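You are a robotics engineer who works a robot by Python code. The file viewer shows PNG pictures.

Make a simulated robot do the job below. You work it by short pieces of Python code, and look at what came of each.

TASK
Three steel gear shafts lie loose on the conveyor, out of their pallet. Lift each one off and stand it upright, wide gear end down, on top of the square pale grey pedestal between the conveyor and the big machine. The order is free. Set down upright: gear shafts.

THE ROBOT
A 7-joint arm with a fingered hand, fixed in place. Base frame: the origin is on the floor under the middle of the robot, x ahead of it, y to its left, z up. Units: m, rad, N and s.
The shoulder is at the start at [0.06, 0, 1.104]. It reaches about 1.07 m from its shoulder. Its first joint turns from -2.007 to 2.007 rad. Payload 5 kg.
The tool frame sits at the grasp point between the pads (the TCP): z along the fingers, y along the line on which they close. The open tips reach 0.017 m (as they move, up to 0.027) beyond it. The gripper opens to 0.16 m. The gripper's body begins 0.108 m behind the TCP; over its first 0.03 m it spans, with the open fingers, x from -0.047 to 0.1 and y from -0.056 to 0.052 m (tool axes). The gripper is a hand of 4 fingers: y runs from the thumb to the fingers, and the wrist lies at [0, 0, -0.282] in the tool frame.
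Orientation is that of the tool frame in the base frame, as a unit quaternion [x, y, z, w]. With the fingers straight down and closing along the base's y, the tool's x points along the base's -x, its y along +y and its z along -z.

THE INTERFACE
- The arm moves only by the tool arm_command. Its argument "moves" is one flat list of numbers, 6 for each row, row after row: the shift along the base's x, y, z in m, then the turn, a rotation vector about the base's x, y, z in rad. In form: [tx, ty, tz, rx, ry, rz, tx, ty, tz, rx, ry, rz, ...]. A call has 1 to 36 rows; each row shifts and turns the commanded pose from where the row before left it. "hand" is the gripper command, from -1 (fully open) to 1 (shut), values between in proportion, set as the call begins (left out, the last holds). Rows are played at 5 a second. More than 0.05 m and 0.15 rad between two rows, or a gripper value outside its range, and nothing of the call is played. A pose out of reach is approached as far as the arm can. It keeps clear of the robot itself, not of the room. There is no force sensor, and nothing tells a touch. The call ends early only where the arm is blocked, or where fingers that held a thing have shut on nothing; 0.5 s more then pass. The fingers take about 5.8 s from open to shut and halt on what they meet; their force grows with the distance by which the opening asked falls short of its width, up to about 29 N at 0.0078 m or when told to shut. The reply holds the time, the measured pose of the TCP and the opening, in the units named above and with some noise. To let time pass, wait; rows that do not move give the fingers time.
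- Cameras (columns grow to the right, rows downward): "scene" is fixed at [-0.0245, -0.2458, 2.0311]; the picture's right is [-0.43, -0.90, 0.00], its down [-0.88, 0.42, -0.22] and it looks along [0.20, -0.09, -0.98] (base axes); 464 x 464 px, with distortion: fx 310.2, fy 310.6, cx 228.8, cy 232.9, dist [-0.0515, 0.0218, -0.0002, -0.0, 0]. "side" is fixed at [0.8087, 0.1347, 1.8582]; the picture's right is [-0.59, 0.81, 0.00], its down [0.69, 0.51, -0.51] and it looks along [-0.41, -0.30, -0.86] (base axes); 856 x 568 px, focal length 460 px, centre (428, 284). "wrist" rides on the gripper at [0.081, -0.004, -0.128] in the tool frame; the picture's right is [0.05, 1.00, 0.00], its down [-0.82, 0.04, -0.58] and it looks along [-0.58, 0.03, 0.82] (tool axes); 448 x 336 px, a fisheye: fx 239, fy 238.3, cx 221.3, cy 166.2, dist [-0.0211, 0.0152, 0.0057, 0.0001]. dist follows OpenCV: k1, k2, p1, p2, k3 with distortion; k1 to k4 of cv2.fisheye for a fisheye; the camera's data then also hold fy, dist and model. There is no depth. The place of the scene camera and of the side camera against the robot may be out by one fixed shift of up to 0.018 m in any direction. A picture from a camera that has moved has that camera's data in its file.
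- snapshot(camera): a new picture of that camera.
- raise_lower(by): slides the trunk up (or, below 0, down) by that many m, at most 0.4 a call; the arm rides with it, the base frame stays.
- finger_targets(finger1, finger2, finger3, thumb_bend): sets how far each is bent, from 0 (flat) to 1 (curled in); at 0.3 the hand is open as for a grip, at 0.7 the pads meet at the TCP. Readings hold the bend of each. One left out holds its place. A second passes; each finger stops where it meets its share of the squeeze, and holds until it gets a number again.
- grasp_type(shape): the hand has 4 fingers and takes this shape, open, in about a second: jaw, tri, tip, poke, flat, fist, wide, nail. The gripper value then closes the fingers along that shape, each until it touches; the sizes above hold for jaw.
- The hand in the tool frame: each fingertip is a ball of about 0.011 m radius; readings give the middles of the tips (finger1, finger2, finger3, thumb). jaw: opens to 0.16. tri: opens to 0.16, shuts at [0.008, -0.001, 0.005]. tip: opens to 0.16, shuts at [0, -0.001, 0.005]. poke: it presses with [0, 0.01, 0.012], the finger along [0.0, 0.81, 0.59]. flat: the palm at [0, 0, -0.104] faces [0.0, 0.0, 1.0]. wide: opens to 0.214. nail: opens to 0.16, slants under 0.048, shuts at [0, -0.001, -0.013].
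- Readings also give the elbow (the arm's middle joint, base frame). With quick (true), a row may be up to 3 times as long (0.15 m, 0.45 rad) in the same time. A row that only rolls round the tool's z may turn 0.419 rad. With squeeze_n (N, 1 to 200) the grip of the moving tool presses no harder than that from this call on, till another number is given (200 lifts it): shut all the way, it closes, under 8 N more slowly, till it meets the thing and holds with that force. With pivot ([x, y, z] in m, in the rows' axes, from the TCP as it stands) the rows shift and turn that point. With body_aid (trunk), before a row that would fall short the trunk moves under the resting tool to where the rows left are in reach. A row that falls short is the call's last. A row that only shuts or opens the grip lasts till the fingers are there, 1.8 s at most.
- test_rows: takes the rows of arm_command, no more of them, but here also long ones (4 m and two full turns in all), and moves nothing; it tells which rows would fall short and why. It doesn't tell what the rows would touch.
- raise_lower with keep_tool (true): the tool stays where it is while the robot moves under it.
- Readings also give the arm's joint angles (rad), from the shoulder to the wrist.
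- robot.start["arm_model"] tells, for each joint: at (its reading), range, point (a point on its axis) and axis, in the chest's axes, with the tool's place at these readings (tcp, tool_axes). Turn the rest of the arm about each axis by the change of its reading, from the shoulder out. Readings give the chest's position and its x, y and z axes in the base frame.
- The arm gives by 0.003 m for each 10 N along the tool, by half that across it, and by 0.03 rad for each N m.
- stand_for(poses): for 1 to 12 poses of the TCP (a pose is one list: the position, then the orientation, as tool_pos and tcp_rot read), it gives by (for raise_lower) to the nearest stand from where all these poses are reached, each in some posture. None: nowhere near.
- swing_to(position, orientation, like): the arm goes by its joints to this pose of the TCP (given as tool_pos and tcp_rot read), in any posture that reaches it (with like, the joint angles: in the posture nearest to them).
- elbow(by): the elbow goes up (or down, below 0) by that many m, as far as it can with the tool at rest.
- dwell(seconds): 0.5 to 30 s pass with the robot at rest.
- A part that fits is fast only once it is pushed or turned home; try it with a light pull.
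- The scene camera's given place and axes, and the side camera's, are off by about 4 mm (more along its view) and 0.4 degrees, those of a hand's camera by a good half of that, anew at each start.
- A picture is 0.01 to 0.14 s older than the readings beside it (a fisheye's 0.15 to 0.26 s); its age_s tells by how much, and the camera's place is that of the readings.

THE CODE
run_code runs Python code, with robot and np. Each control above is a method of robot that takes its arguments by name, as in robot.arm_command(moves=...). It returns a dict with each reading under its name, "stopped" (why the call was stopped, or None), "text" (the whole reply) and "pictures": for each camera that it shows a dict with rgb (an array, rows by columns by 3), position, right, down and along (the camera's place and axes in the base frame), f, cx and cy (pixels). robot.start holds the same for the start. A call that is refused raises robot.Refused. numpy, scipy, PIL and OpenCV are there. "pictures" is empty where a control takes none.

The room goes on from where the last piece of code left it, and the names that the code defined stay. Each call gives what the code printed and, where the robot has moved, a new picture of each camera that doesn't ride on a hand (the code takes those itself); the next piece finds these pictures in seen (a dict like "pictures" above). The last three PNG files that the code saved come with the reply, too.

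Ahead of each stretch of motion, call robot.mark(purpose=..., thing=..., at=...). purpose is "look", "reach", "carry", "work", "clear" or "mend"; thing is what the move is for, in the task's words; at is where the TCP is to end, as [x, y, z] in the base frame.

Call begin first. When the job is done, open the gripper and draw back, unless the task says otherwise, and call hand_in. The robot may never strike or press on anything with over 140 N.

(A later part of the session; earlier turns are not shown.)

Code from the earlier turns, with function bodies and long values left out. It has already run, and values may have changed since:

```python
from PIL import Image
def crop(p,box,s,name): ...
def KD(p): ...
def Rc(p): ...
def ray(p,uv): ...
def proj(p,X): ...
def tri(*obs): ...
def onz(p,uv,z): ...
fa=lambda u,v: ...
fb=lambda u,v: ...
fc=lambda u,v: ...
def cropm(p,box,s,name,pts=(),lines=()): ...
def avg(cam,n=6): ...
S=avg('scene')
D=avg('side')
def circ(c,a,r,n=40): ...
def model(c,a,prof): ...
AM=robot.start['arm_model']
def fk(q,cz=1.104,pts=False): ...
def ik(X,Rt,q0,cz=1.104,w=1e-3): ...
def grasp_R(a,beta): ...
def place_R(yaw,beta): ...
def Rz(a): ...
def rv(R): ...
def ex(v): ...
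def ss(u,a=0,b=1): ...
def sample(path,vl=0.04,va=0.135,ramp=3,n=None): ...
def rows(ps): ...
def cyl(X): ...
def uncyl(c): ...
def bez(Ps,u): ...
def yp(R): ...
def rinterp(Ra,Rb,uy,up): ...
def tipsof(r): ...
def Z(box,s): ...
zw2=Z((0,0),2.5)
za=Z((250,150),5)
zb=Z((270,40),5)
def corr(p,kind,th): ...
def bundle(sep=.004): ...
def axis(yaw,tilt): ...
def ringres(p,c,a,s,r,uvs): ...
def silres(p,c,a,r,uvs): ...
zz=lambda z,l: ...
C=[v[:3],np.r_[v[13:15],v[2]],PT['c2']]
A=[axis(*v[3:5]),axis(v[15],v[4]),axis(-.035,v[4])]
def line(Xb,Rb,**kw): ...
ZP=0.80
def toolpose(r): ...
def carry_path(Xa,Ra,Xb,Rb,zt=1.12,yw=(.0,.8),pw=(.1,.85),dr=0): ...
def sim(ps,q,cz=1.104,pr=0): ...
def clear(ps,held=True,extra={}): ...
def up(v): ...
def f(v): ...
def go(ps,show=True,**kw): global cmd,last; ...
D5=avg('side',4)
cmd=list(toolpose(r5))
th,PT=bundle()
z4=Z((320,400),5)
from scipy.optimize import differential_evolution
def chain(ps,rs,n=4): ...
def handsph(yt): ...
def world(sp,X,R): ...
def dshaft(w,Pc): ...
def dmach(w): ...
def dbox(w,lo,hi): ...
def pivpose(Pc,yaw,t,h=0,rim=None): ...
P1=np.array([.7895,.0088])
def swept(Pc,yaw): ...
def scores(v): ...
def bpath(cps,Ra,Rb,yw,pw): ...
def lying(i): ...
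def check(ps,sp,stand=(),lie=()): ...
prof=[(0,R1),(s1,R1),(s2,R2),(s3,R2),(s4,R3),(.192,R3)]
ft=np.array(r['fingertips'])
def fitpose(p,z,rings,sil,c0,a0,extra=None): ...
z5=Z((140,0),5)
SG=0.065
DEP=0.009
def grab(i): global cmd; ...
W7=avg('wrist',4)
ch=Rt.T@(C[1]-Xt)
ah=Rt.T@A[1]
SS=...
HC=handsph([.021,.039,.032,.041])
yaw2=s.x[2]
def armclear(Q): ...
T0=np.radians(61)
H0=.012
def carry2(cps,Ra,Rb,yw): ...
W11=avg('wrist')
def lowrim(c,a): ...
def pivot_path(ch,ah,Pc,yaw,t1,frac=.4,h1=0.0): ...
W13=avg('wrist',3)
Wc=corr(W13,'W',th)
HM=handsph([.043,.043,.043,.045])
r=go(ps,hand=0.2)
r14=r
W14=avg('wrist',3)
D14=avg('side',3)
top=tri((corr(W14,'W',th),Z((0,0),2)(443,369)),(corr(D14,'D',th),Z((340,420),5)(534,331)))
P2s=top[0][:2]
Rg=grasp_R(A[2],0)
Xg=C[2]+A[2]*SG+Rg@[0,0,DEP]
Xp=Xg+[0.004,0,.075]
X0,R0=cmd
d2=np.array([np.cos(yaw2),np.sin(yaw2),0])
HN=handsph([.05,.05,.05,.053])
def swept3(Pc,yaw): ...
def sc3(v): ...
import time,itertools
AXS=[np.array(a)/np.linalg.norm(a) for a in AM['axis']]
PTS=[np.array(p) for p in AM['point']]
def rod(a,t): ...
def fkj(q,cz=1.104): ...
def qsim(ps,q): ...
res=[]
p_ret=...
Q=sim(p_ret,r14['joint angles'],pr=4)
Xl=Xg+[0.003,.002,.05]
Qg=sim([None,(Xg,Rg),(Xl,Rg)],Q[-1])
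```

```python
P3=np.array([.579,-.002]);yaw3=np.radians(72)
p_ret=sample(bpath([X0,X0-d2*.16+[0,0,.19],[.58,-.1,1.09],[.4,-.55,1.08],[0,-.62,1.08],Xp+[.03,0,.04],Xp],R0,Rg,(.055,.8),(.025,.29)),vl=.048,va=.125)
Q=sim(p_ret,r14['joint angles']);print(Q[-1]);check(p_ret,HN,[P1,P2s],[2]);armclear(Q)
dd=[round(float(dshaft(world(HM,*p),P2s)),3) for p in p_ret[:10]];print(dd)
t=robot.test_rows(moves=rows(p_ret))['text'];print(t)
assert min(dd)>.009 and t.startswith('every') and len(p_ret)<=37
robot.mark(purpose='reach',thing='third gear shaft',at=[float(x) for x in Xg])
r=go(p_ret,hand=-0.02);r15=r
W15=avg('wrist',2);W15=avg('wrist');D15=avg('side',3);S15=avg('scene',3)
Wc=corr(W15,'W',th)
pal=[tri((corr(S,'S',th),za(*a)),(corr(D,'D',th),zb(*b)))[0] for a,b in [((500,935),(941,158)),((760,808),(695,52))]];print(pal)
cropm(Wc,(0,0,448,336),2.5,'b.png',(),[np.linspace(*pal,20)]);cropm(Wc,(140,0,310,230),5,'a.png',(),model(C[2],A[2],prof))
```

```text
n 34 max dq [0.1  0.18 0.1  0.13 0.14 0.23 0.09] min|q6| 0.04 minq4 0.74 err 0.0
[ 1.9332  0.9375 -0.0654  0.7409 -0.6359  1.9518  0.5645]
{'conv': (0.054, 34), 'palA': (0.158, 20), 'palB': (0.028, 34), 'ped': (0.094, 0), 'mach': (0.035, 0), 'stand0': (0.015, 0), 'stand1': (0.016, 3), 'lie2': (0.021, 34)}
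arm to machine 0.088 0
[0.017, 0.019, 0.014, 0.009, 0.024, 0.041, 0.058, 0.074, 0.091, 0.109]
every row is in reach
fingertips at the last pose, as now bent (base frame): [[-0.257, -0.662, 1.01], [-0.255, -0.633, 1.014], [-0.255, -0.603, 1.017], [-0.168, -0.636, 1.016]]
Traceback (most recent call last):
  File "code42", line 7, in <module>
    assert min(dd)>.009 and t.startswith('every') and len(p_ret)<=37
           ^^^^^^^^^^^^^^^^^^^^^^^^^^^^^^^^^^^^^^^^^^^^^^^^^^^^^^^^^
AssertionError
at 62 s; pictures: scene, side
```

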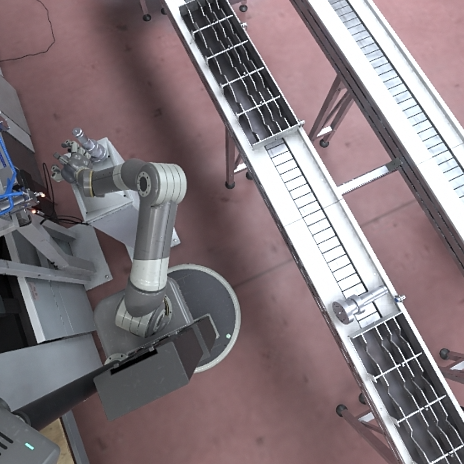

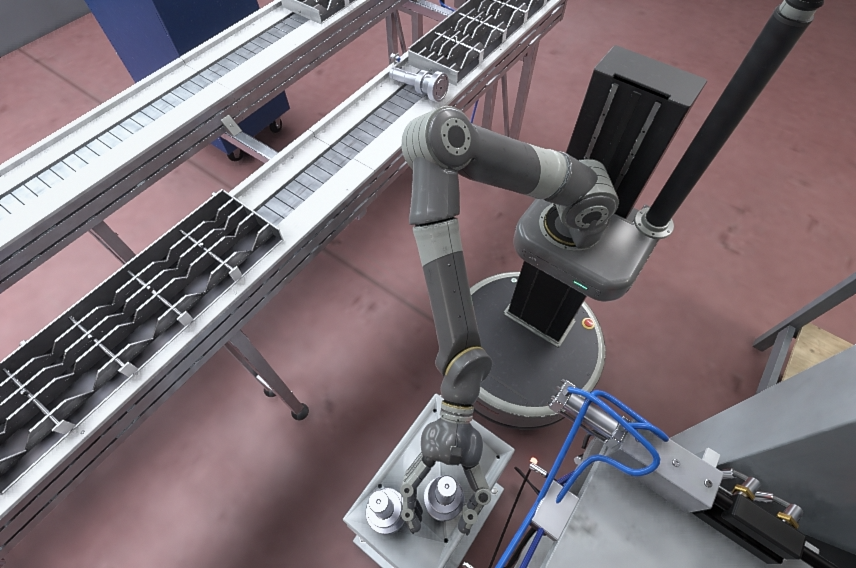

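```python
left=np.array([-d2[1],d2[0],0])
p_ret=sample(bpath([X0,X0-d2*.15+left*.025+[0,0,.19],[.58,-.07,1.09],[.4,-.55,1.08],[0,-.62,1.08],Xp+[.03,0,.04],Xp],R0,Rg,(.08,.85),(.025,.28)),vl=.048,va=.125)
Q=sim(p_ret,r14['joint angles']);print(Q[-1]);check(p_ret,HN,[P1,P2s],[2]);armclear(Q)
dd=[round(float(dshaft(world(HM,*p),P2s)),3) for p in p_ret[:10]];print(dd)
t=robot.test_rows(moves=rows(p_ret))['text'];print(t)
assert min(dd)>.011 and t.startswith('every') and len(p_ret)<=37
robot.mark(purpose='reach',thing='third gear shaft',at=[float(x) for x in Xg])
r=go(p_ret,hand=-0.02);r15=r
W15=avg('wrist',2);W15=avg('wrist');D15=avg('side',3);S15=avg('scene',3)
Wc=corr(W15,'W',th)
pal=[tri((corr(S,'S',th),za(*a)),(corr(D,'D',th),zb(*b)))[0] for a,b in [((500,935),(941,158)),((760,808),(695,52))]];print(pal)
cropm(Wc,(0,0,448,336),2.5,'b.png',(),[np.linspace(*pal,20)]);cropm(Wc,(140,0,310,230),5,'a.png',(),model(C[2],A[2],prof))
```

```text
n 35 max dq [0.08 0.18 0.09 0.13 0.14 0.23 0.09] min|q6| 0.05 minq4 0.74 err 0.0
[ 1.9183  0.9385 -0.1051  0.7408 -0.6055  1.9521  0.5525]
{'conv': (0.054, 35), 'palA': (0.159, 21), 'palB': (0.028, 35), 'ped': (0.094, 0), 'mach': (0.035, 0), 'stand0': (0.015, 0), 'stand1': (0.018, 0), 'lie2': (0.021, 35)}
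arm to machine 0.088 0
[0.017, 0.02, 0.015, 0.016, 0.026, 0.039, 0.053, 0.067, 0.082, 0.098]
every row is in reach
fingertips at the last pose, as now bent (base frame): [[-0.257, -0.662, 1.009], [-0.255, -0.633, 1.014], [-0.255, -0.603, 1.017], [-0.168, -0.636, 1.016]]
time: 69.3
tool_pos: [-0.2126, -0.6344, 1.0215]
tcp_rot: [-0.694, 0.716, 0.05, 0.051]
grip_width: 0.0815
shape: jaw
bend: [0.5, 0.5, 0.5, 0.5]
fingertips: [[0.0299, 0.0512, 0.0062], [0.0001, 0.0508, 0.0058], [-0.0295, 0.0506, 0.0071], [0.0002, -0.0533, 0.0038]]
joint angles: [1.838, 0.942, -0.311, 0.759, -0.443, 1.946, 0.49]
elbow: [-0.0414, -0.3193, 1.3046]
joints allow a turn about the tool's z of: [3.491, -3.491]
trunk travel left (down, up): [-0.714, 0.276]
chest position: [0.0005, 0.0007, 1.1044]
chest axes: [[1.0, 0.0, 0.0], [0.0, 1.0, 0.0001], [0.0, -0.0001, 1.0]]
err [0.0016 0.0011 0.0015] [-0.002   0.0009  0.0039]
[array([-0.2939, -0.5622,  0.9786]), array([-0.3029, -0.7647,  0.9686])]
at 69 s; pictures: scene, side, b.png, a.png
```

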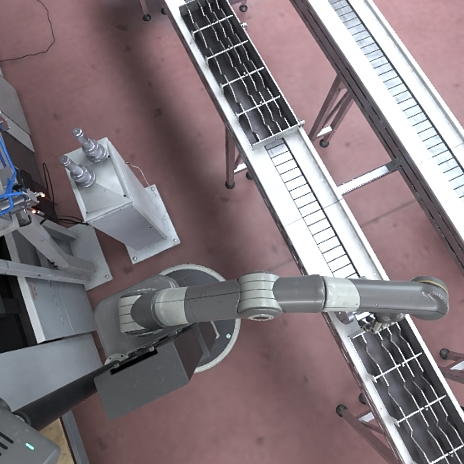

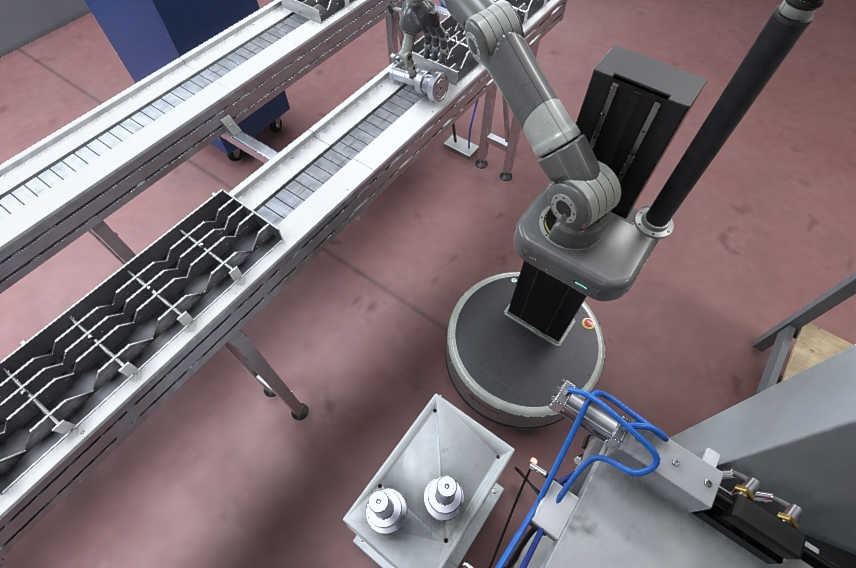

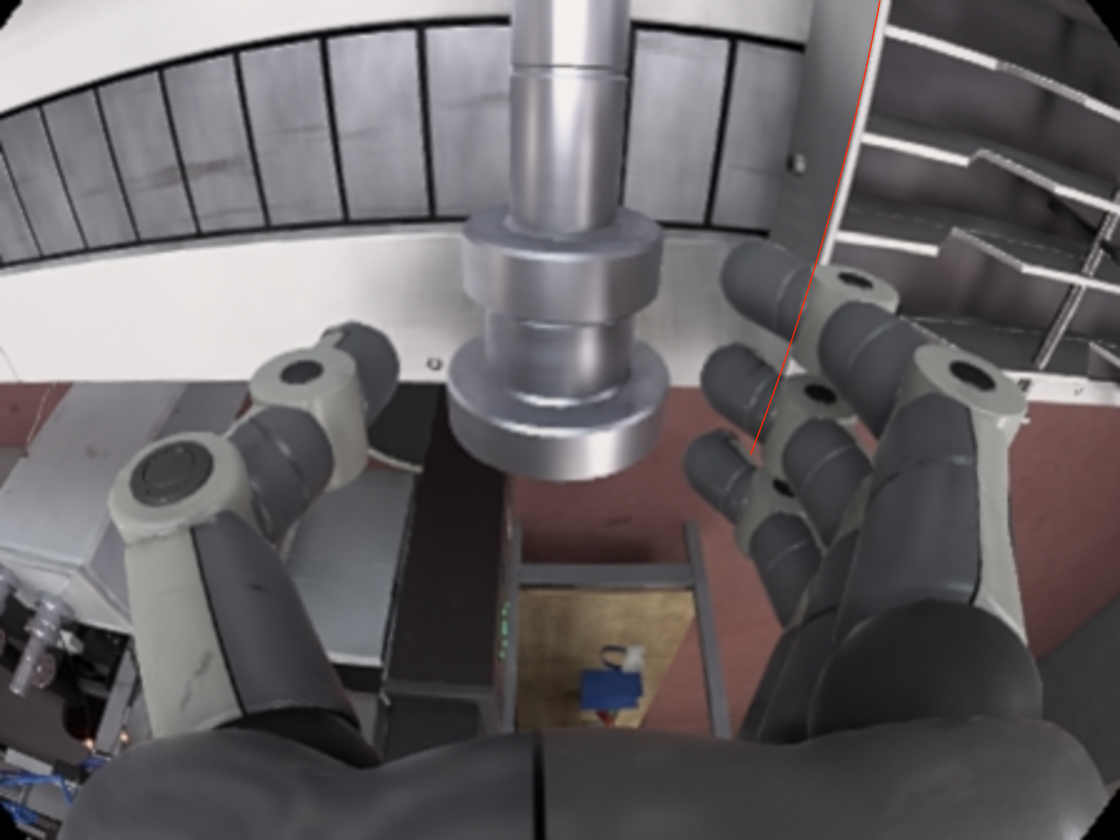

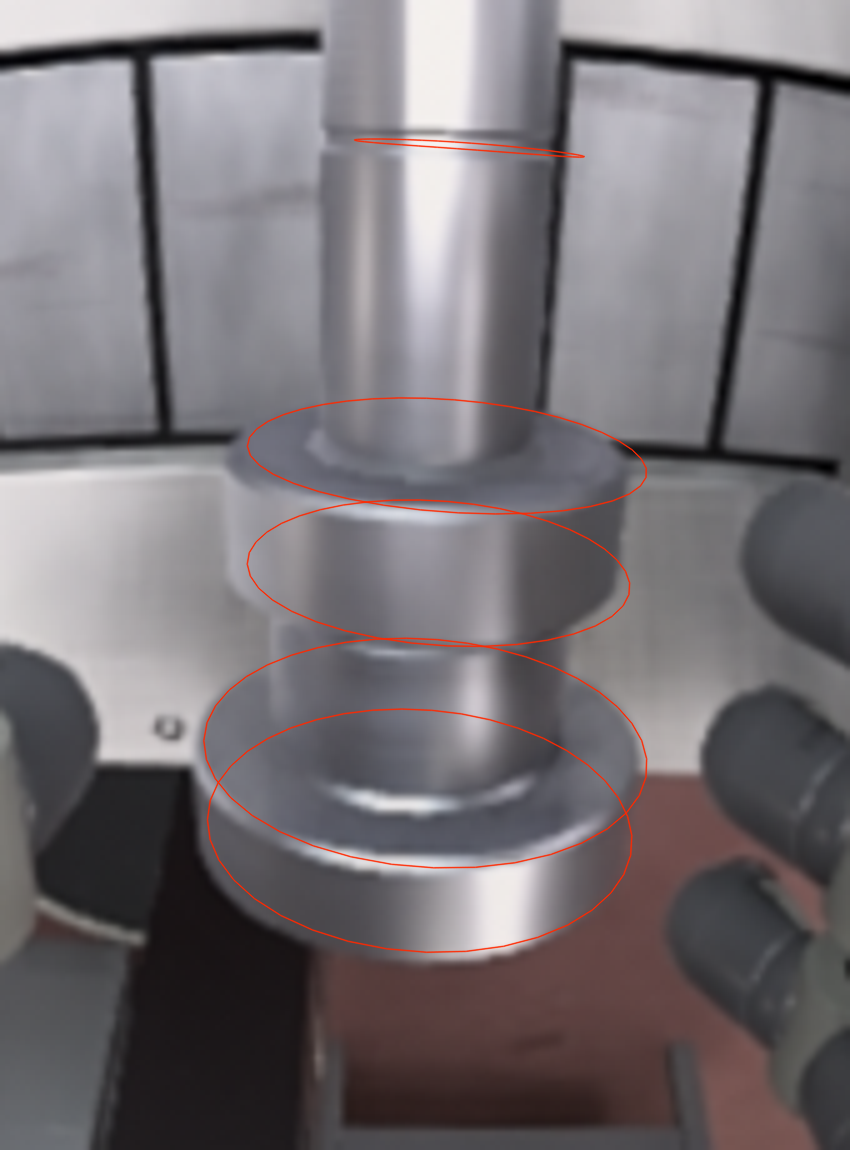

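```python
rings={0:[(212,865),(265,922),(340,953),(430,963),(520,950),(595,908)],1:[(194,750),(222,805),(300,850),(420,869),(510,862),(600,827),(641,762),(230,695),(605,700)],
2:[(262,612),(330,641),(420,651),(500,647),(575,622)],3:[(225,462),(265,493),(340,513),(430,520),(540,510),(630,470),(290,417),(580,427)],4:[(325,142),(400,142),(480,144),(553,147)]}
sil=[(324,20),(322,110),(321,250),(321,380),(560,20),(556,110),(549,250),(538,380)]
fitpose(Wc,z5,rings,sil,C[2],A[2])
C[2],A[2]=fitpose(Wc,z5,rings,sil,C[2],A[2],lambda c,a:[(c[2]-.9632)/.0007,(a[2]+.148)/.004])
Rg=grasp_R(A[2],0);Xg=C[2]+A[2]*SG+Rg@[0,0.001,DEP];print(Xg)
# finger 1 knuckles from the wrist picture (their faces lie at tool x 0.042)
Xt,Rt=toolpose(r15)
for uv in [(853,279),(899,296),(972,375),(1028,402)]:
    o,dv=ray(Wc,zw2(*uv));o=Rt.T@(o-Xt);dv=Rt.T@dv;print(uv,o+dv*(.042-o[0])/dv[0])
w=world(handsph([.051,.051,.051,.053]),Xg,Rg)
wall=np.interp(-w[:,1],[.562,.765],[-.294,-.303]);ztop=np.interp(-w[:,1],[.562,.765],[.979,.972])
print('to pallet',(np.hypot(np.maximum(w[:,0]-wall,0),np.maximum(w[:,2]-ztop,0))-w[:,3]).min())
print(robot.test_rows(moves=rows(line(Xg,Rg,vl=.018,ramp=2)))['text'])
```

```text
fit 10.081317639199769 40 [-0.2153 -0.5725  0.965 ] [-0.0005 -0.9895 -0.1444]
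fit 14.635938498941988 42 [-0.2153 -0.5721  0.9643] [-0.0008 -0.9893 -0.1456]
[-0.2163 -0.6351  0.9459]
(853, 279) [ 0.042   0.0627 -0.0187]
(899, 296) [ 0.042   0.0716 -0.0251]
(972, 375) [ 0.042   0.0692 -0.0576]
(1028, 402) [ 0.042   0.0779 -0.065 ]
to pallet -0.001135932164494766
every row is in reach
fingertips at the last pose, as now bent (base frame): [[-0.266, -0.664, 0.935], [-0.266, -0.634, 0.94], [-0.266, -0.604, 0.943], [-0.162, -0.634, 0.942]]
at 69 s; pictures: scene, side
```

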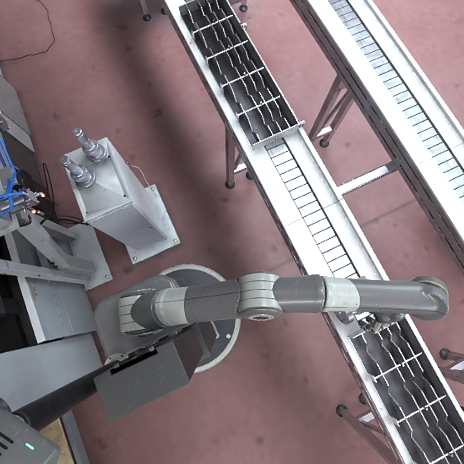

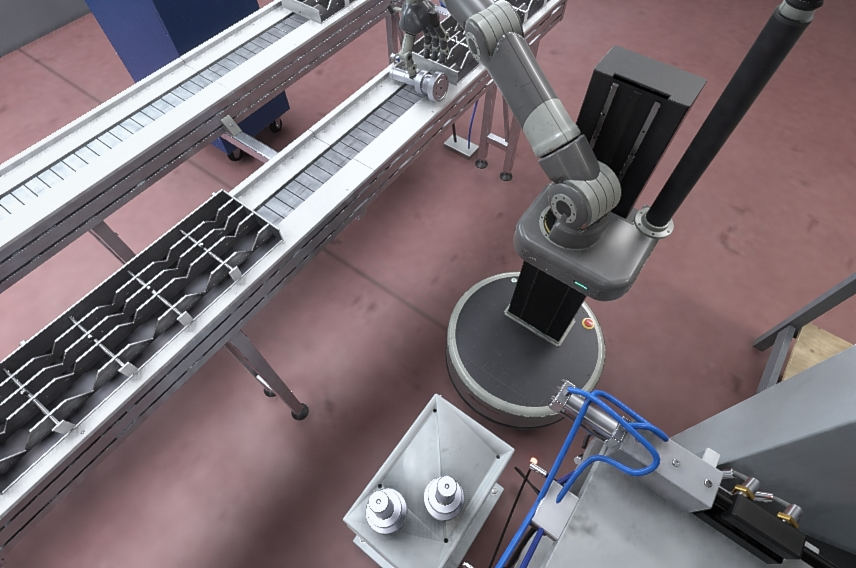

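```python
cmd=[np.array(r15['tool_pos']),cmd[1]]
robot.mark(purpose='reach',thing='third gear shaft',at=[float(x) for x in Xg])
Xa,Ra=cmd;w_=rv(Rg@Ra.T)
ps=sample(lambda u:(Xa+(Xg-Xa)*np.array([ss(u,0,.5),u,u]),ex(w_*ss(u,0,.5))@Ra),vl=.018,ramp=2)
r=go(ps,show=False);assert not r['stopped']
e=Xg-np.array(r['tool_pos']);assert np.linalg.norm(e)<.004
if np.linalg.norm(e)>.0015: m=[float(x) for x in e]+[0.]*3+[0.]*6*17
else: m=[0.]*6*10
rg3=robot.arm_command(moves=m,hand=1);print(rg3['text'])
Xt,Rt=toolpose(rg3);ch=Rt.T@(C[2]-Xt);ah=Rt.T@A[2];print('in hand',ch,ah)
ft=np.array(rg3['fingertips']);assert abs(ft[1,1]-ft[3,1]-.080)<.003 and ft[0,1]<.026 and ch[2]<-.007
robot.mark(purpose='carry',thing='third gear shaft',at=[float(P3[0]),float(P3[1]),ZP+SG])
r=go(line(cmd[0]+[0.002,0.002,0.05],cmd[1],vl=.012,ramp=4));r16=r
W16=avg('wrist',4);Xt,Rt=toolpose(r)
cropm(corr(W16,'W',th),(0,0,448,336),2.5,'a.png',tipsof(r),model(Xt+Rt@ch,Rt@ah,prof))
```

```text
err [ 0.     -0.0009 -0.0048] [ 0.001  -0.0027 -0.0008]
Traceback (most recent call last):
  File "code45", line 7, in <module>
    e=Xg-np.array(r['tool_pos']);assert np.linalg.norm(e)<.004
                                        ^^^^^^^^^^^^^^^^^^^^^^
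AssertionError
at 71 s; pictures: scene, side
```

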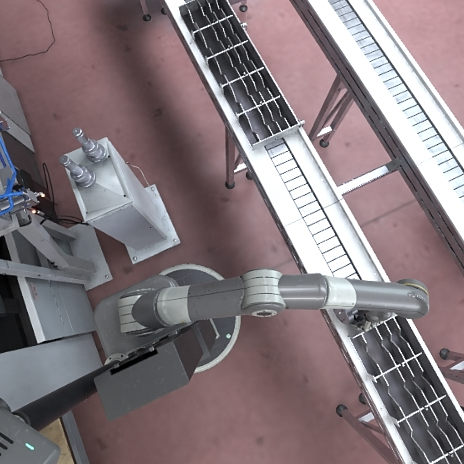

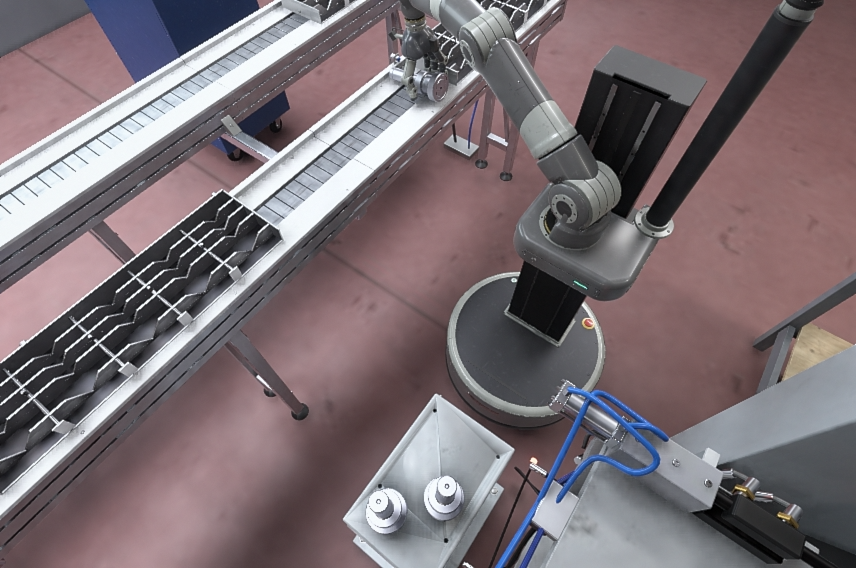

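```python
print(r['text'])
def camtool(p):
    Rcam=Rc(p);Rt=Rcam.T@RC0;return np.array(p['position'])-Rt@OC0,Rt
_X,_R=toolpose(r15);RC0=Rc(W15)@_R;OC0=_R.T@(W15['position']-_X)
W17=avg('wrist',4);print(camtool(W17)[0],Xg)
cropm(corr(W17,'W',th),(0,0,448,336),2.5,'a.png',(),model(C[2],A[2],prof)+[np.linspace(*pal,20)])
```

```text
time: 70.9
tool_pos: [-0.2163, -0.636, 0.9411]
tcp_rot: [-0.705, 0.706, 0.051, 0.053]
grip_width: 0.0815
shape: jaw
bend: [0.5, 0.5, 0.5, 0.5]
fingertips: [[0.0299, 0.0512, 0.0062], [0.0001, 0.0508, 0.0058], [-0.0295, 0.0506, 0.0071], [0.0002, -0.0533, 0.0038]]
joint angles: [1.817, 0.995, -0.335, 0.871, -0.312, 1.737, 0.545]
elbow: [-0.0376, -0.3291, 1.2847]
joints allow a turn about the tool's z of: [3.491, -3.665]
trunk travel left (down, up): [-0.714, 0.276]
chest position: [0.0004, 0.0006, 1.1048]
chest axes: [[1.0, 0.0, 0.0001], [0.0, 1.0, 0.0002], [-0.0001, -0.0002, 1.0]]
[-0.2164 -0.6364  0.9433] [-0.2163 -0.6351  0.9459]
at 71 s; pictures: a.png
```

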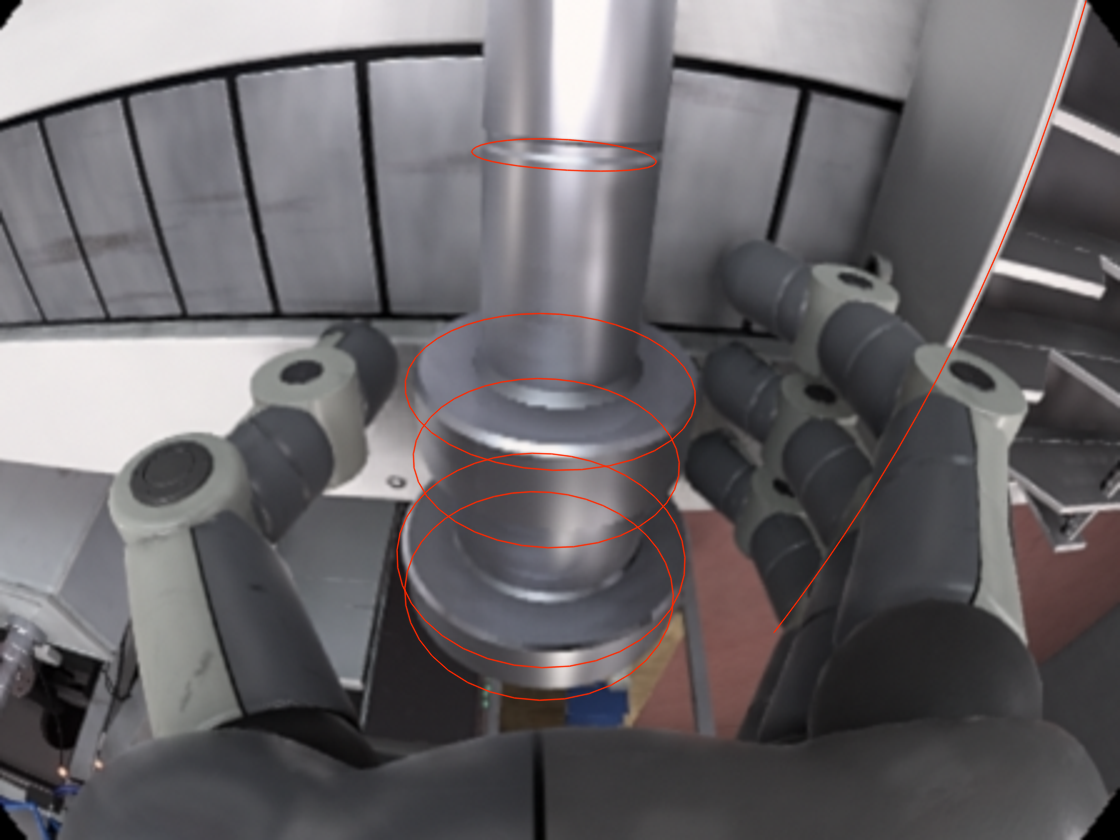

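```python
W17=avg('wrist',6);print(camtool(W17)[0])
a=np.asarray(W7['rgb'])[0:290,140:310];b=np.asarray(W17['rgb'])[0:290,140:310]
Image.fromarray(np.hstack([b,a]).astype(np.uint8)).resize((340*4,290*4),Image.BICUBIC).save('a.png')
```

```text
[-0.2164 -0.6364  0.9433]
at 71 s; pictures: a.png
```

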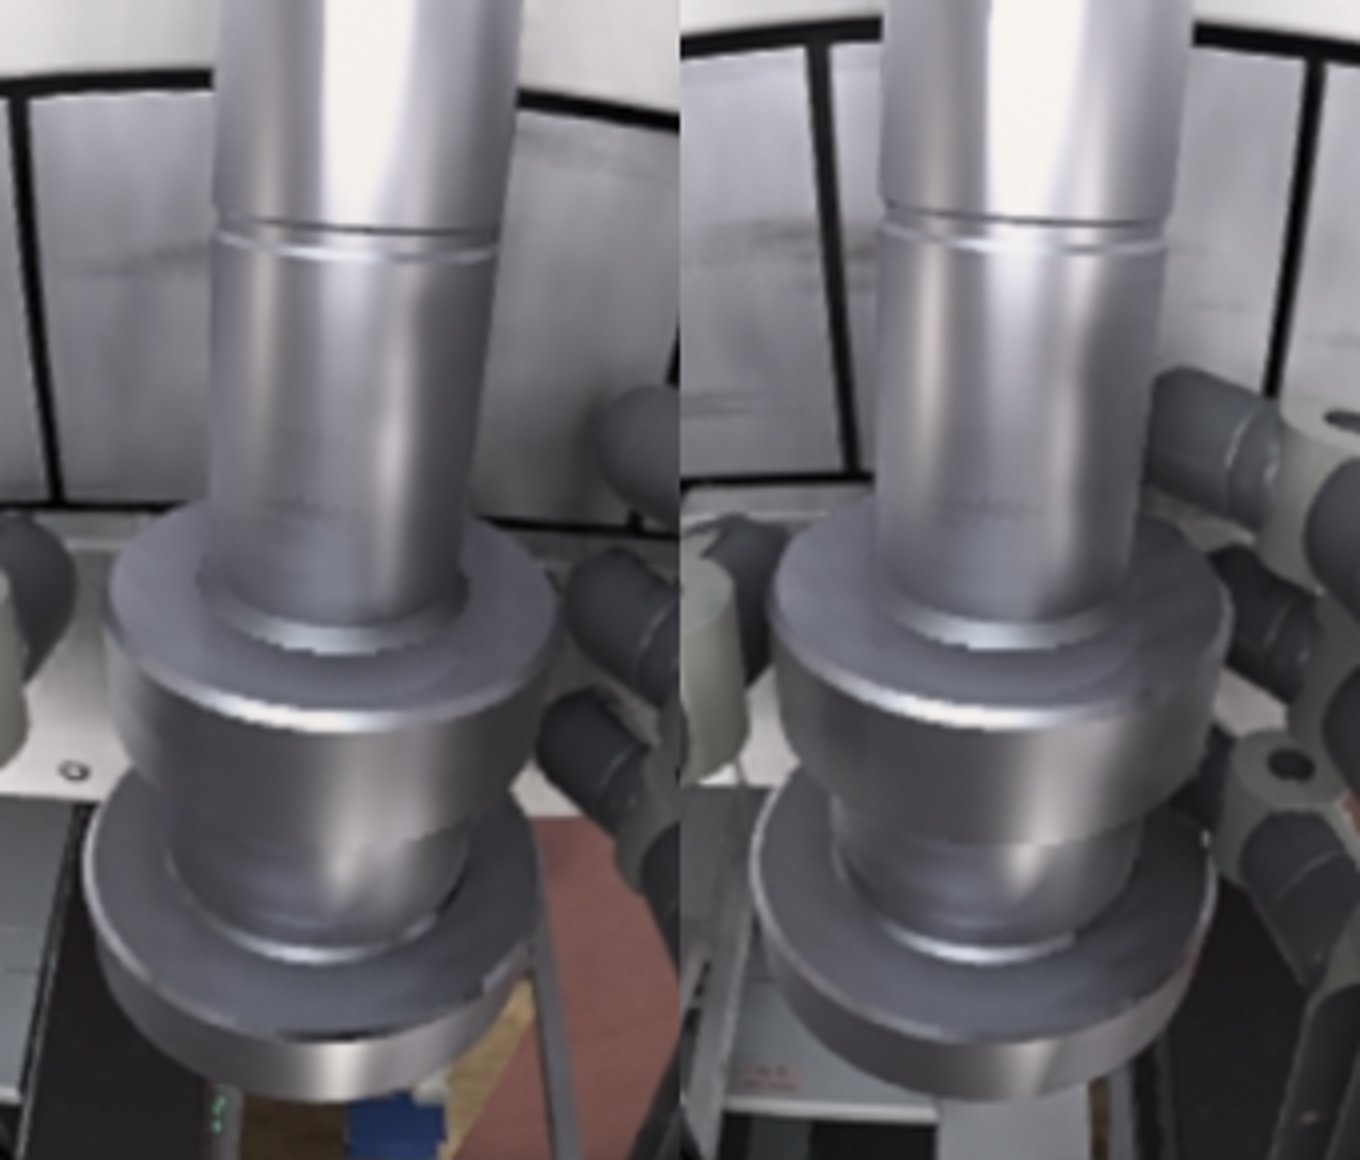

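```python
cmd=[camtool(W17)[0],cmd[1]]
robot.mark(purpose='reach',thing='third gear shaft',at=[float(x) for x in cmd[0]])
rg3=robot.arm_command(moves=[0.]*6*10,hand=1);print(rg3['text'])
ch=np.array([-.066,0,-.008]);ah=np.array([1.,0,0])
ft=np.array(rg3['fingertips']);assert abs(ft[1,1]-ft[3,1]-.080)<.003 and ft[0,1]<.026
robot.mark(purpose='carry',thing='third gear shaft',at=[float(P3[0]),float(P3[1]),ZP+SG])
r=go(line(cmd[0]+[0.002,0.002,0.05],cmd[1],vl=.012,ramp=4));r16=r
W16=avg('wrist',4);Xt,Rt=toolpose(r)
cropm(corr(W16,'W',th),(0,0,448,336),2.5,'a.png',tipsof(r),model(Xt+Rt@ch,Rt@(ah+[0,1e-4,0]),prof))
```

```text
time: 75.4
tool_pos: [-0.2155, -0.6362, 0.9417]
tcp_rot: [0.705, -0.705, -0.051, -0.053]
grip_width: 0.0458
shape: jaw
bend: [0.66, 0.56, 0.6, 0.57]
fingertips: [[0.0298, 0.0187, 0.0061], [0.0003, 0.0392, 0.0056], [-0.0303, 0.0307, 0.0064], [0.0006, -0.0393, 0.004]]
joint angles: [1.817, 0.995, -0.335, 0.873, -0.312, 1.733, 0.543]
elbow: [-0.0376, -0.3291, 1.2847]
joints allow a turn about the tool's z of: [3.491, -3.665]
trunk travel left (down, up): [-0.714, 0.276]
chest position: [0.0005, 0.0003, 1.1048]
chest axes: [[1.0, 0.0, 0.0], [0.0, 1.0, 0.0005], [0.0, -0.0005, 1.0]]
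time: 77.5
tool_pos: [-0.2157, -0.6358, 0.9924]
tcp_rot: [-0.705, 0.706, 0.05, 0.053]
grip_width: 0.0442
shape: jaw
bend: [0.65, 0.55, 0.59, 0.57]
fingertips: [[0.0294, 0.0198, 0.0065], [0.0001, 0.0403, 0.0067], [-0.0296, 0.0321, 0.0066], [0.0002, -0.0382, 0.004]]
joint angles: [1.817, 0.956, -0.356, 0.808, -0.368, 1.873, 0.476]
elbow: [-0.0356, -0.3266, 1.2983]
joints allow a turn about the tool's z of: [3.491, -3.491]
trunk travel left (down, up): [-0.714, 0.276]
chest position: [-0.0008, -0.0019, 1.1044]
chest axes: [[1.0, 0.0, 0.0006], [0.0, 1.0, 0.0023], [-0.0006, -0.0023, 1.0]]
err [-0.0013 -0.0014 -0.0009] [-0.0004 -0.0041 -0.0009]
at 77 s; pictures: scene, side, a.png
```

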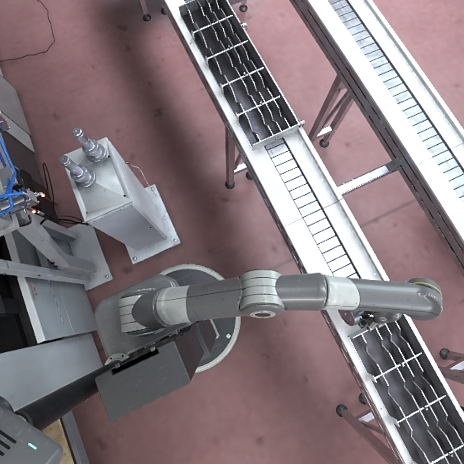

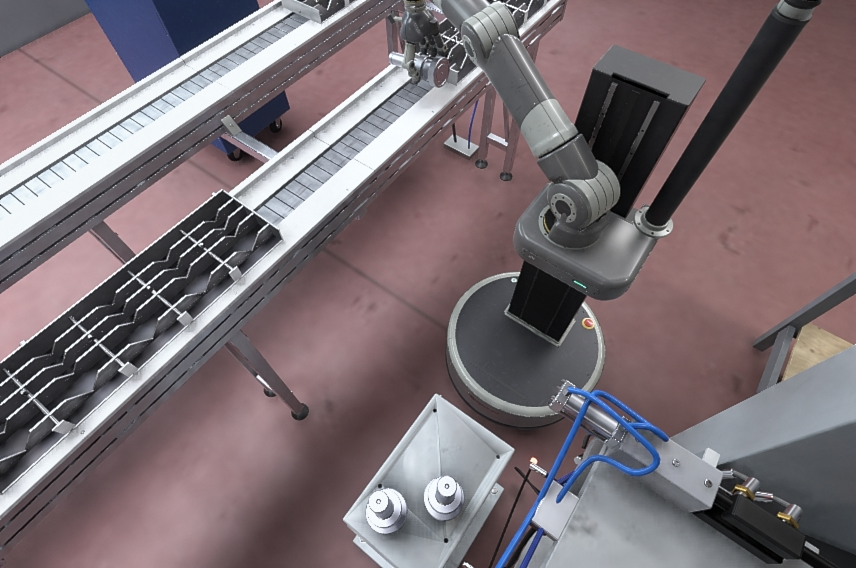

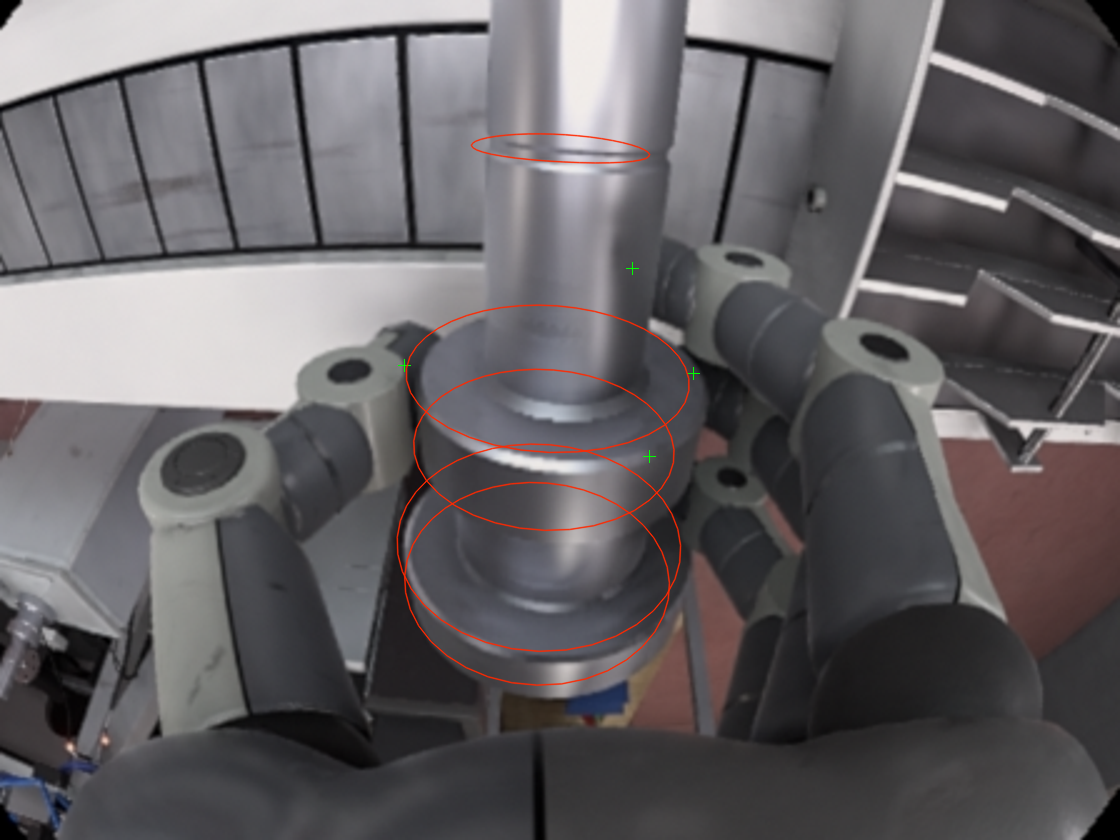

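```python
Dc=corr(D5,'D',th);o,da=ray(Dc,z4(1050,345));_,db=ray(Dc,z4(850,840));n=np.cross(da,db)
pts=[]
for p,uvs in ((W11,[(12,815),(62,680),(128,520),(185,405),(240,305),(310,200)]),(W13,[(5,383),(150,315),(300,252)])):
    for uv in uvs:
        o2,dv=ray(corr(p,'W',th),zw2(*uv));X=o2+dv*((o-o2)@n)/(dv@n);pts.append(X);print(X)
pts=sorted(pts[:6],key=lambda x:x[0]);CAB=chain([np.array([.58,.19,1.02])]+pts,[.01]+[.004]*6,5)
ZH=-0.0105;SG=.067
SS=np.vstack([chain([[.02,0,ZH],[.115,0,ZH]],[.018,.02],8),chain([[.02,0,ZH],[.115,0,ZH-.02]],[.018,.02],8),np.c_[circ([.009-SG,0,ZH],[1,0,.001],.033,13),np.full(13,.011)]])
T0=np.radians(65);H0=.013
Xl,Rl=cmd;Xb,Rb=pivpose(P3,yaw3,T0,H0);print(Xb)
def carry2(cps,Ra,Rb,yw,u0=.72):
    pa=yp(Ra)[1];pb=yp(Rb)[1];k=(pa-np.radians(89))/(pa-pb)
    return lambda u:(bez(cps,u),rinterp(Ra,Rb,ss(u,*yw),k*ss(u,0,.2)+(1-k)*ss(u,u0,1)))
p_car=sample(carry2([Xl,Xl+[.04,.02,.08],[.2,-.6,1.07],[.52,-.3,1.0],Xb+[-.035,-.09,.04],Xb],Rl,Rb,(.05,.9)),vl=.04,va=.12,ramp=5)
Qc=sim(p_car,r16['joint angles'],pr=5);check(p_car,np.vstack([HC,SS]),[P1,P2s]);armclear(Qc)
print([(round(float(p[0][1]),3),int(np.degrees(yp(p[1])[1]))) for p in p_car[-12:]])
p_piv=sample(lambda u:pivpose(P3,yaw3,T0*(1-u),H0*(1-ss(u,0,.25))),vl=.02,va=.06)
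Qp=sim(p_piv,Qc[-1]);check(p_piv,np.vstack([HC,SS]),[P1,P2s])
print(robot.test_rows(moves=rows(p_car[::2]+p_piv[::2]+p_piv[-1:]))['text'])
```

```text
[0.6238 0.2021 0.9534]
[0.6522 0.2089 0.9258]
[0.6899 0.2172 0.896 ]
[0.7203 0.2237 0.874 ]
[0.751  0.23   0.8548]
[0.7915 0.2384 0.8279]
[0.6553 0.2098 0.9216]
[0.6977 0.2189 0.8903]
[0.7661 0.2333 0.8426]
[0.6066 0.0829 0.8697]
0 [-0.2102 -0.6327  0.9997] [ 1.81  0.94 -0.36  0.83 -0.37  1.87  0.48] [-0.031 -0.322  1.303] [-0.21  -0.673  1.279]
5 [-0.0746 -0.5991  1.0412] [ 1.59  0.54 -0.3   1.4  -0.25  1.44  0.6 ] [ 0.043 -0.23   1.417] [-0.076 -0.594  1.323]
10 [ 0.1046 -0.5261  1.0412] [ 1.38  0.31 -0.13  1.72 -0.3   1.3   0.47] [ 0.084 -0.153  1.461] [ 0.101 -0.523  1.323]
15 [ 0.2578 -0.429   1.0228] [ 1.2   0.19  0.06  1.93 -0.32  1.19  0.31] [ 0.103 -0.105  1.476] [ 0.253 -0.428  1.304]
20 [ 0.3906 -0.3077  0.9926] [ 1.    0.19  0.26  2.02 -0.33  1.08  0.19] [ 0.129 -0.088  1.477] [ 0.386 -0.309  1.274]
25 [ 0.5038 -0.1563  0.9501] [ 0.74  0.32  0.45  2.01 -0.42  0.99  0.17] [ 0.186 -0.092  1.46 ] [ 0.501 -0.16   1.232]
30 [0.583  0.0134 0.8962] [ 0.67  0.56  0.66  1.94 -0.27  0.78  0.06] [ 0.257 -0.125  1.415] [ 0.557 -0.065  1.166]
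34 [0.6066 0.0829 0.8697] [ 0.63  0.69  0.72  1.92 -0.18  0.64  0.1 ] [ 0.292 -0.138  1.384] [ 0.57  -0.03   1.125]
n 35 max dq [0.06 0.1  0.05 0.14 0.06 0.12 0.05] min|q6| 0.64 minq4 0.81 err 0.0
{'conv': (0.022, 0), 'palA': (0.091, 15), 'palB': (0.024, 0), 'ped': (0.014, 35), 'mach': (0.006, 35), 'stand0': (0.093, 35), 'stand1': (0.009, 35)}
arm to machine 0.117 35
[(-0.22, 89), (-0.188, 89), (-0.156, 88), (-0.123, 88), (-0.09, 85), (-0.056, 82), (-0.021, 78), (0.013, 72), (0.041, 68), (0.062, 66), (0.076, 65), (0.083, 65)]
n 21 max dq [0.08 0.06 0.05 0.03 0.03 0.05 0.06] min|q6| 0.58 minq4 1.75 err 0.0
{'conv': (0.215, 21), 'palA': (0.232, 21), 'palB': (0.782, 21), 'ped': (-0.002, 21), 'mach': (0.006, 0), 'stand0': (0.093, 0), 'stand1': (0.009, 0)}
every row is in reach
fingertips at the last pose, as now bent (base frame): [[0.604, 0.009, 0.897], [0.623, 0.003, 0.867], [0.615, 0.006, 0.837], [0.548, 0.024, 0.867]]
at 77 s; pictures: scene, side
```

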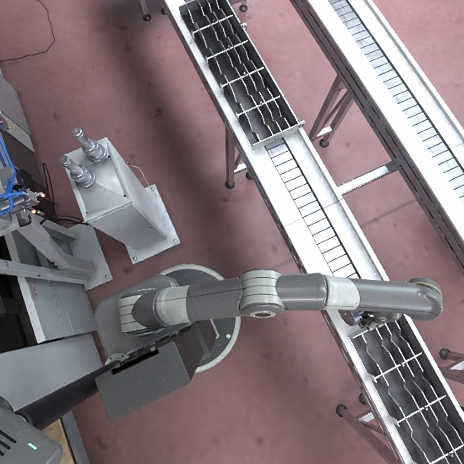

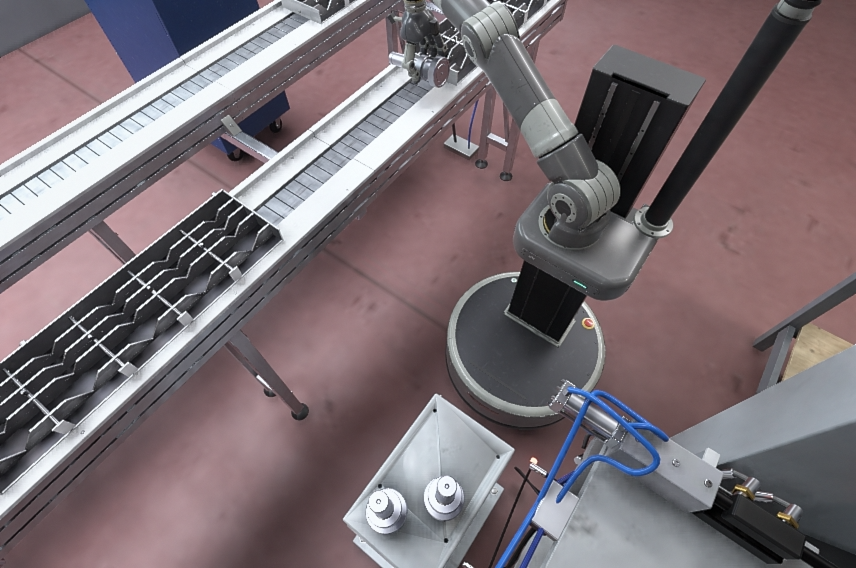

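```python
yaw3=np.radians(79);P3=np.array([.583,0.002]);d3=np.array([np.cos(yaw3),np.sin(yaw3),0]);T0=np.radians(63)
Xb,Rb=pivpose(P3,yaw3,T0,H0);Xb=Xb-d3*.02
p_car=sample(carry2([Xl,Xl+[.04,.02,.08],[.2,-.6,1.07],[.52,-.3,1.0],Xb+[-.025,-.08,.035],Xb],Rl,Rb,(.05,.9)),vl=.04,va=.12,ramp=5)
Qc=sim(p_car,r16['joint angles']);check(p_car,np.vstack([HC,SS]),[P1,P2s]);armclear(Qc)
print([(round(float(p[0][1]),3),int(np.degrees(yp(p[1])[1]))) for p in p_car[-9:]])
pp=[pivpose(P3,yaw3,np.radians(t)) for t in (48,40,30,20,10,0)];check(pp,np.vstack([HC,SS]),[P1,P2s]);check(pp[2:],HM,[P1,P2s])
t=robot.test_rows(moves=rows(p_car))['text'];assert t.startswith('every') and len(p_car)<=37
ws=[world(np.vstack([HC,SS]),*p) for p in p_car]
assert min(dmach(w) for w in ws)>.012 and min(dshaft(w,P2s) for w in ws)>.015
r=go(p_car);r18=r
W18=avg('wrist');S18=avg('scene',3);D18=avg('side',3)
crop(W18,(140,0,310,290),4,'a.png');crop(D18,(340,380,560,568),5,'b.png')
```

```text
n 35 max dq [0.06 0.1  0.06 0.14 0.06 0.12 0.05] min|q6| 0.72 minq4 0.81 err 0.0
{'conv': (0.022, 0), 'palA': (0.093, 15), 'palB': (0.024, 0), 'ped': (0.014, 35), 'mach': (0.01, 35), 'stand0': (0.097, 35), 'stand1': (0.021, 35)}
arm to machine 0.144 35
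[(-0.141, 88), (-0.107, 86), (-0.073, 83), (-0.038, 78), (-0.003, 72), (0.026, 67), (0.047, 64), (0.061, 63), (0.068, 63)]
{'conv': (0.21, 5), 'palA': (0.227, 5), 'palB': (0.815, 5), 'ped': (-0.002, 5), 'mach': (0.023, 0), 'stand0': (0.094, 0), 'stand1': (0.02, 0)}
{'conv': (0.21, 3), 'palA': (0.227, 3), 'palB': (0.815, 3), 'ped': (0.023, 3), 'mach': (0.121, 0), 'stand0': (0.095, 0), 'stand1': (0.029, 0)}
Traceback (most recent call last):
  File "code50", line 10, in <module>
    assert min(dmach(w) for w in ws)>.012 and min(dshaft(w,P2s) for w in ws)>.015
           ^^^^^^^^^^^^^^^^^^^^^^^^^^^^^^^^^^^^^^^^^^^^^^^^^^^^^^^^^^^^^^^^^^^^^^
AssertionError
at 77 s; pictures: scene, side
```

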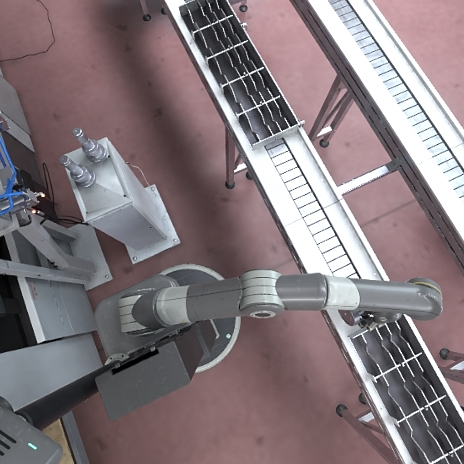

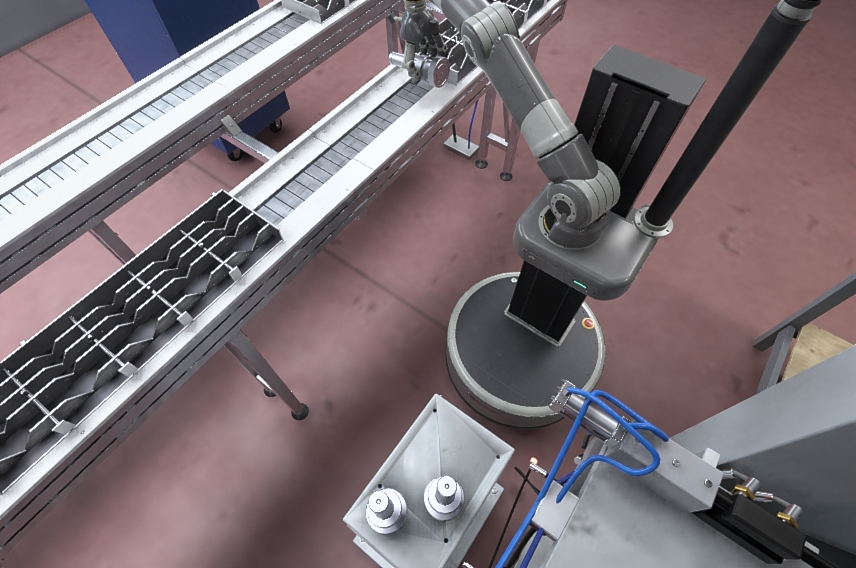

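```python
Xb=Xb-d3*.004
p_car=sample(carry2([Xl,Xl+[.04,.02,.08],[.2,-.6,1.07],[.52,-.3,1.0],Xb+[-.025,-.08,.035],Xb],Rl,Rb,(.05,.9)),vl=.04,va=.12,ramp=5)
t=robot.test_rows(moves=rows(p_car))['text'];assert t.startswith('every') and len(p_car)<=37
ws=[world(np.vstack([HC,SS]),*p) for p in p_car]
assert min(dmach(w) for w in ws)>.012 and min(dshaft(w,P2s) for w in ws)>.015
r=go(p_car);r18=r
W18=avg('wrist');S18=avg('scene',3);D18=avg('side',3)
crop(W18,(140,0,310,290),4,'a.png');crop(D18,(340,380,560,568),5,'b.png')
```

```text
time: 84.9
tool_pos: [0.5983, 0.0659, 0.8692]
tcp_rot: [0.748, 0.62, 0.18, -0.151]
grip_width: 0.044
shape: jaw
bend: [0.65, 0.55, 0.59, 0.57]
fingertips: [[0.0294, 0.0198, 0.0065], [0.0001, 0.0403, 0.0067], [-0.0297, 0.0327, 0.0084], [0.0002, -0.0382, 0.004]]
joint angles: [0.716, 0.724, 0.75, 1.906, -0.175, 0.726, -0.124]
elbow: [0.2858, -0.1626, 1.3768]
joints allow a turn about the tool's z of: [5.061, -3.491]
trunk travel left (down, up): [-0.714, 0.276]
chest position: [0.0018, -0.0005, 1.1051]
chest axes: [[1.0, 0.0, -0.0021], [0.0, 1.0, -0.0003], [0.0021, 0.0003, 1.0]]
err [ 0.0032  0.0018 -0.0021] [0.0038 0.002  0.006 ]
at 85 s; pictures: scene, side, a.png, b.png
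```

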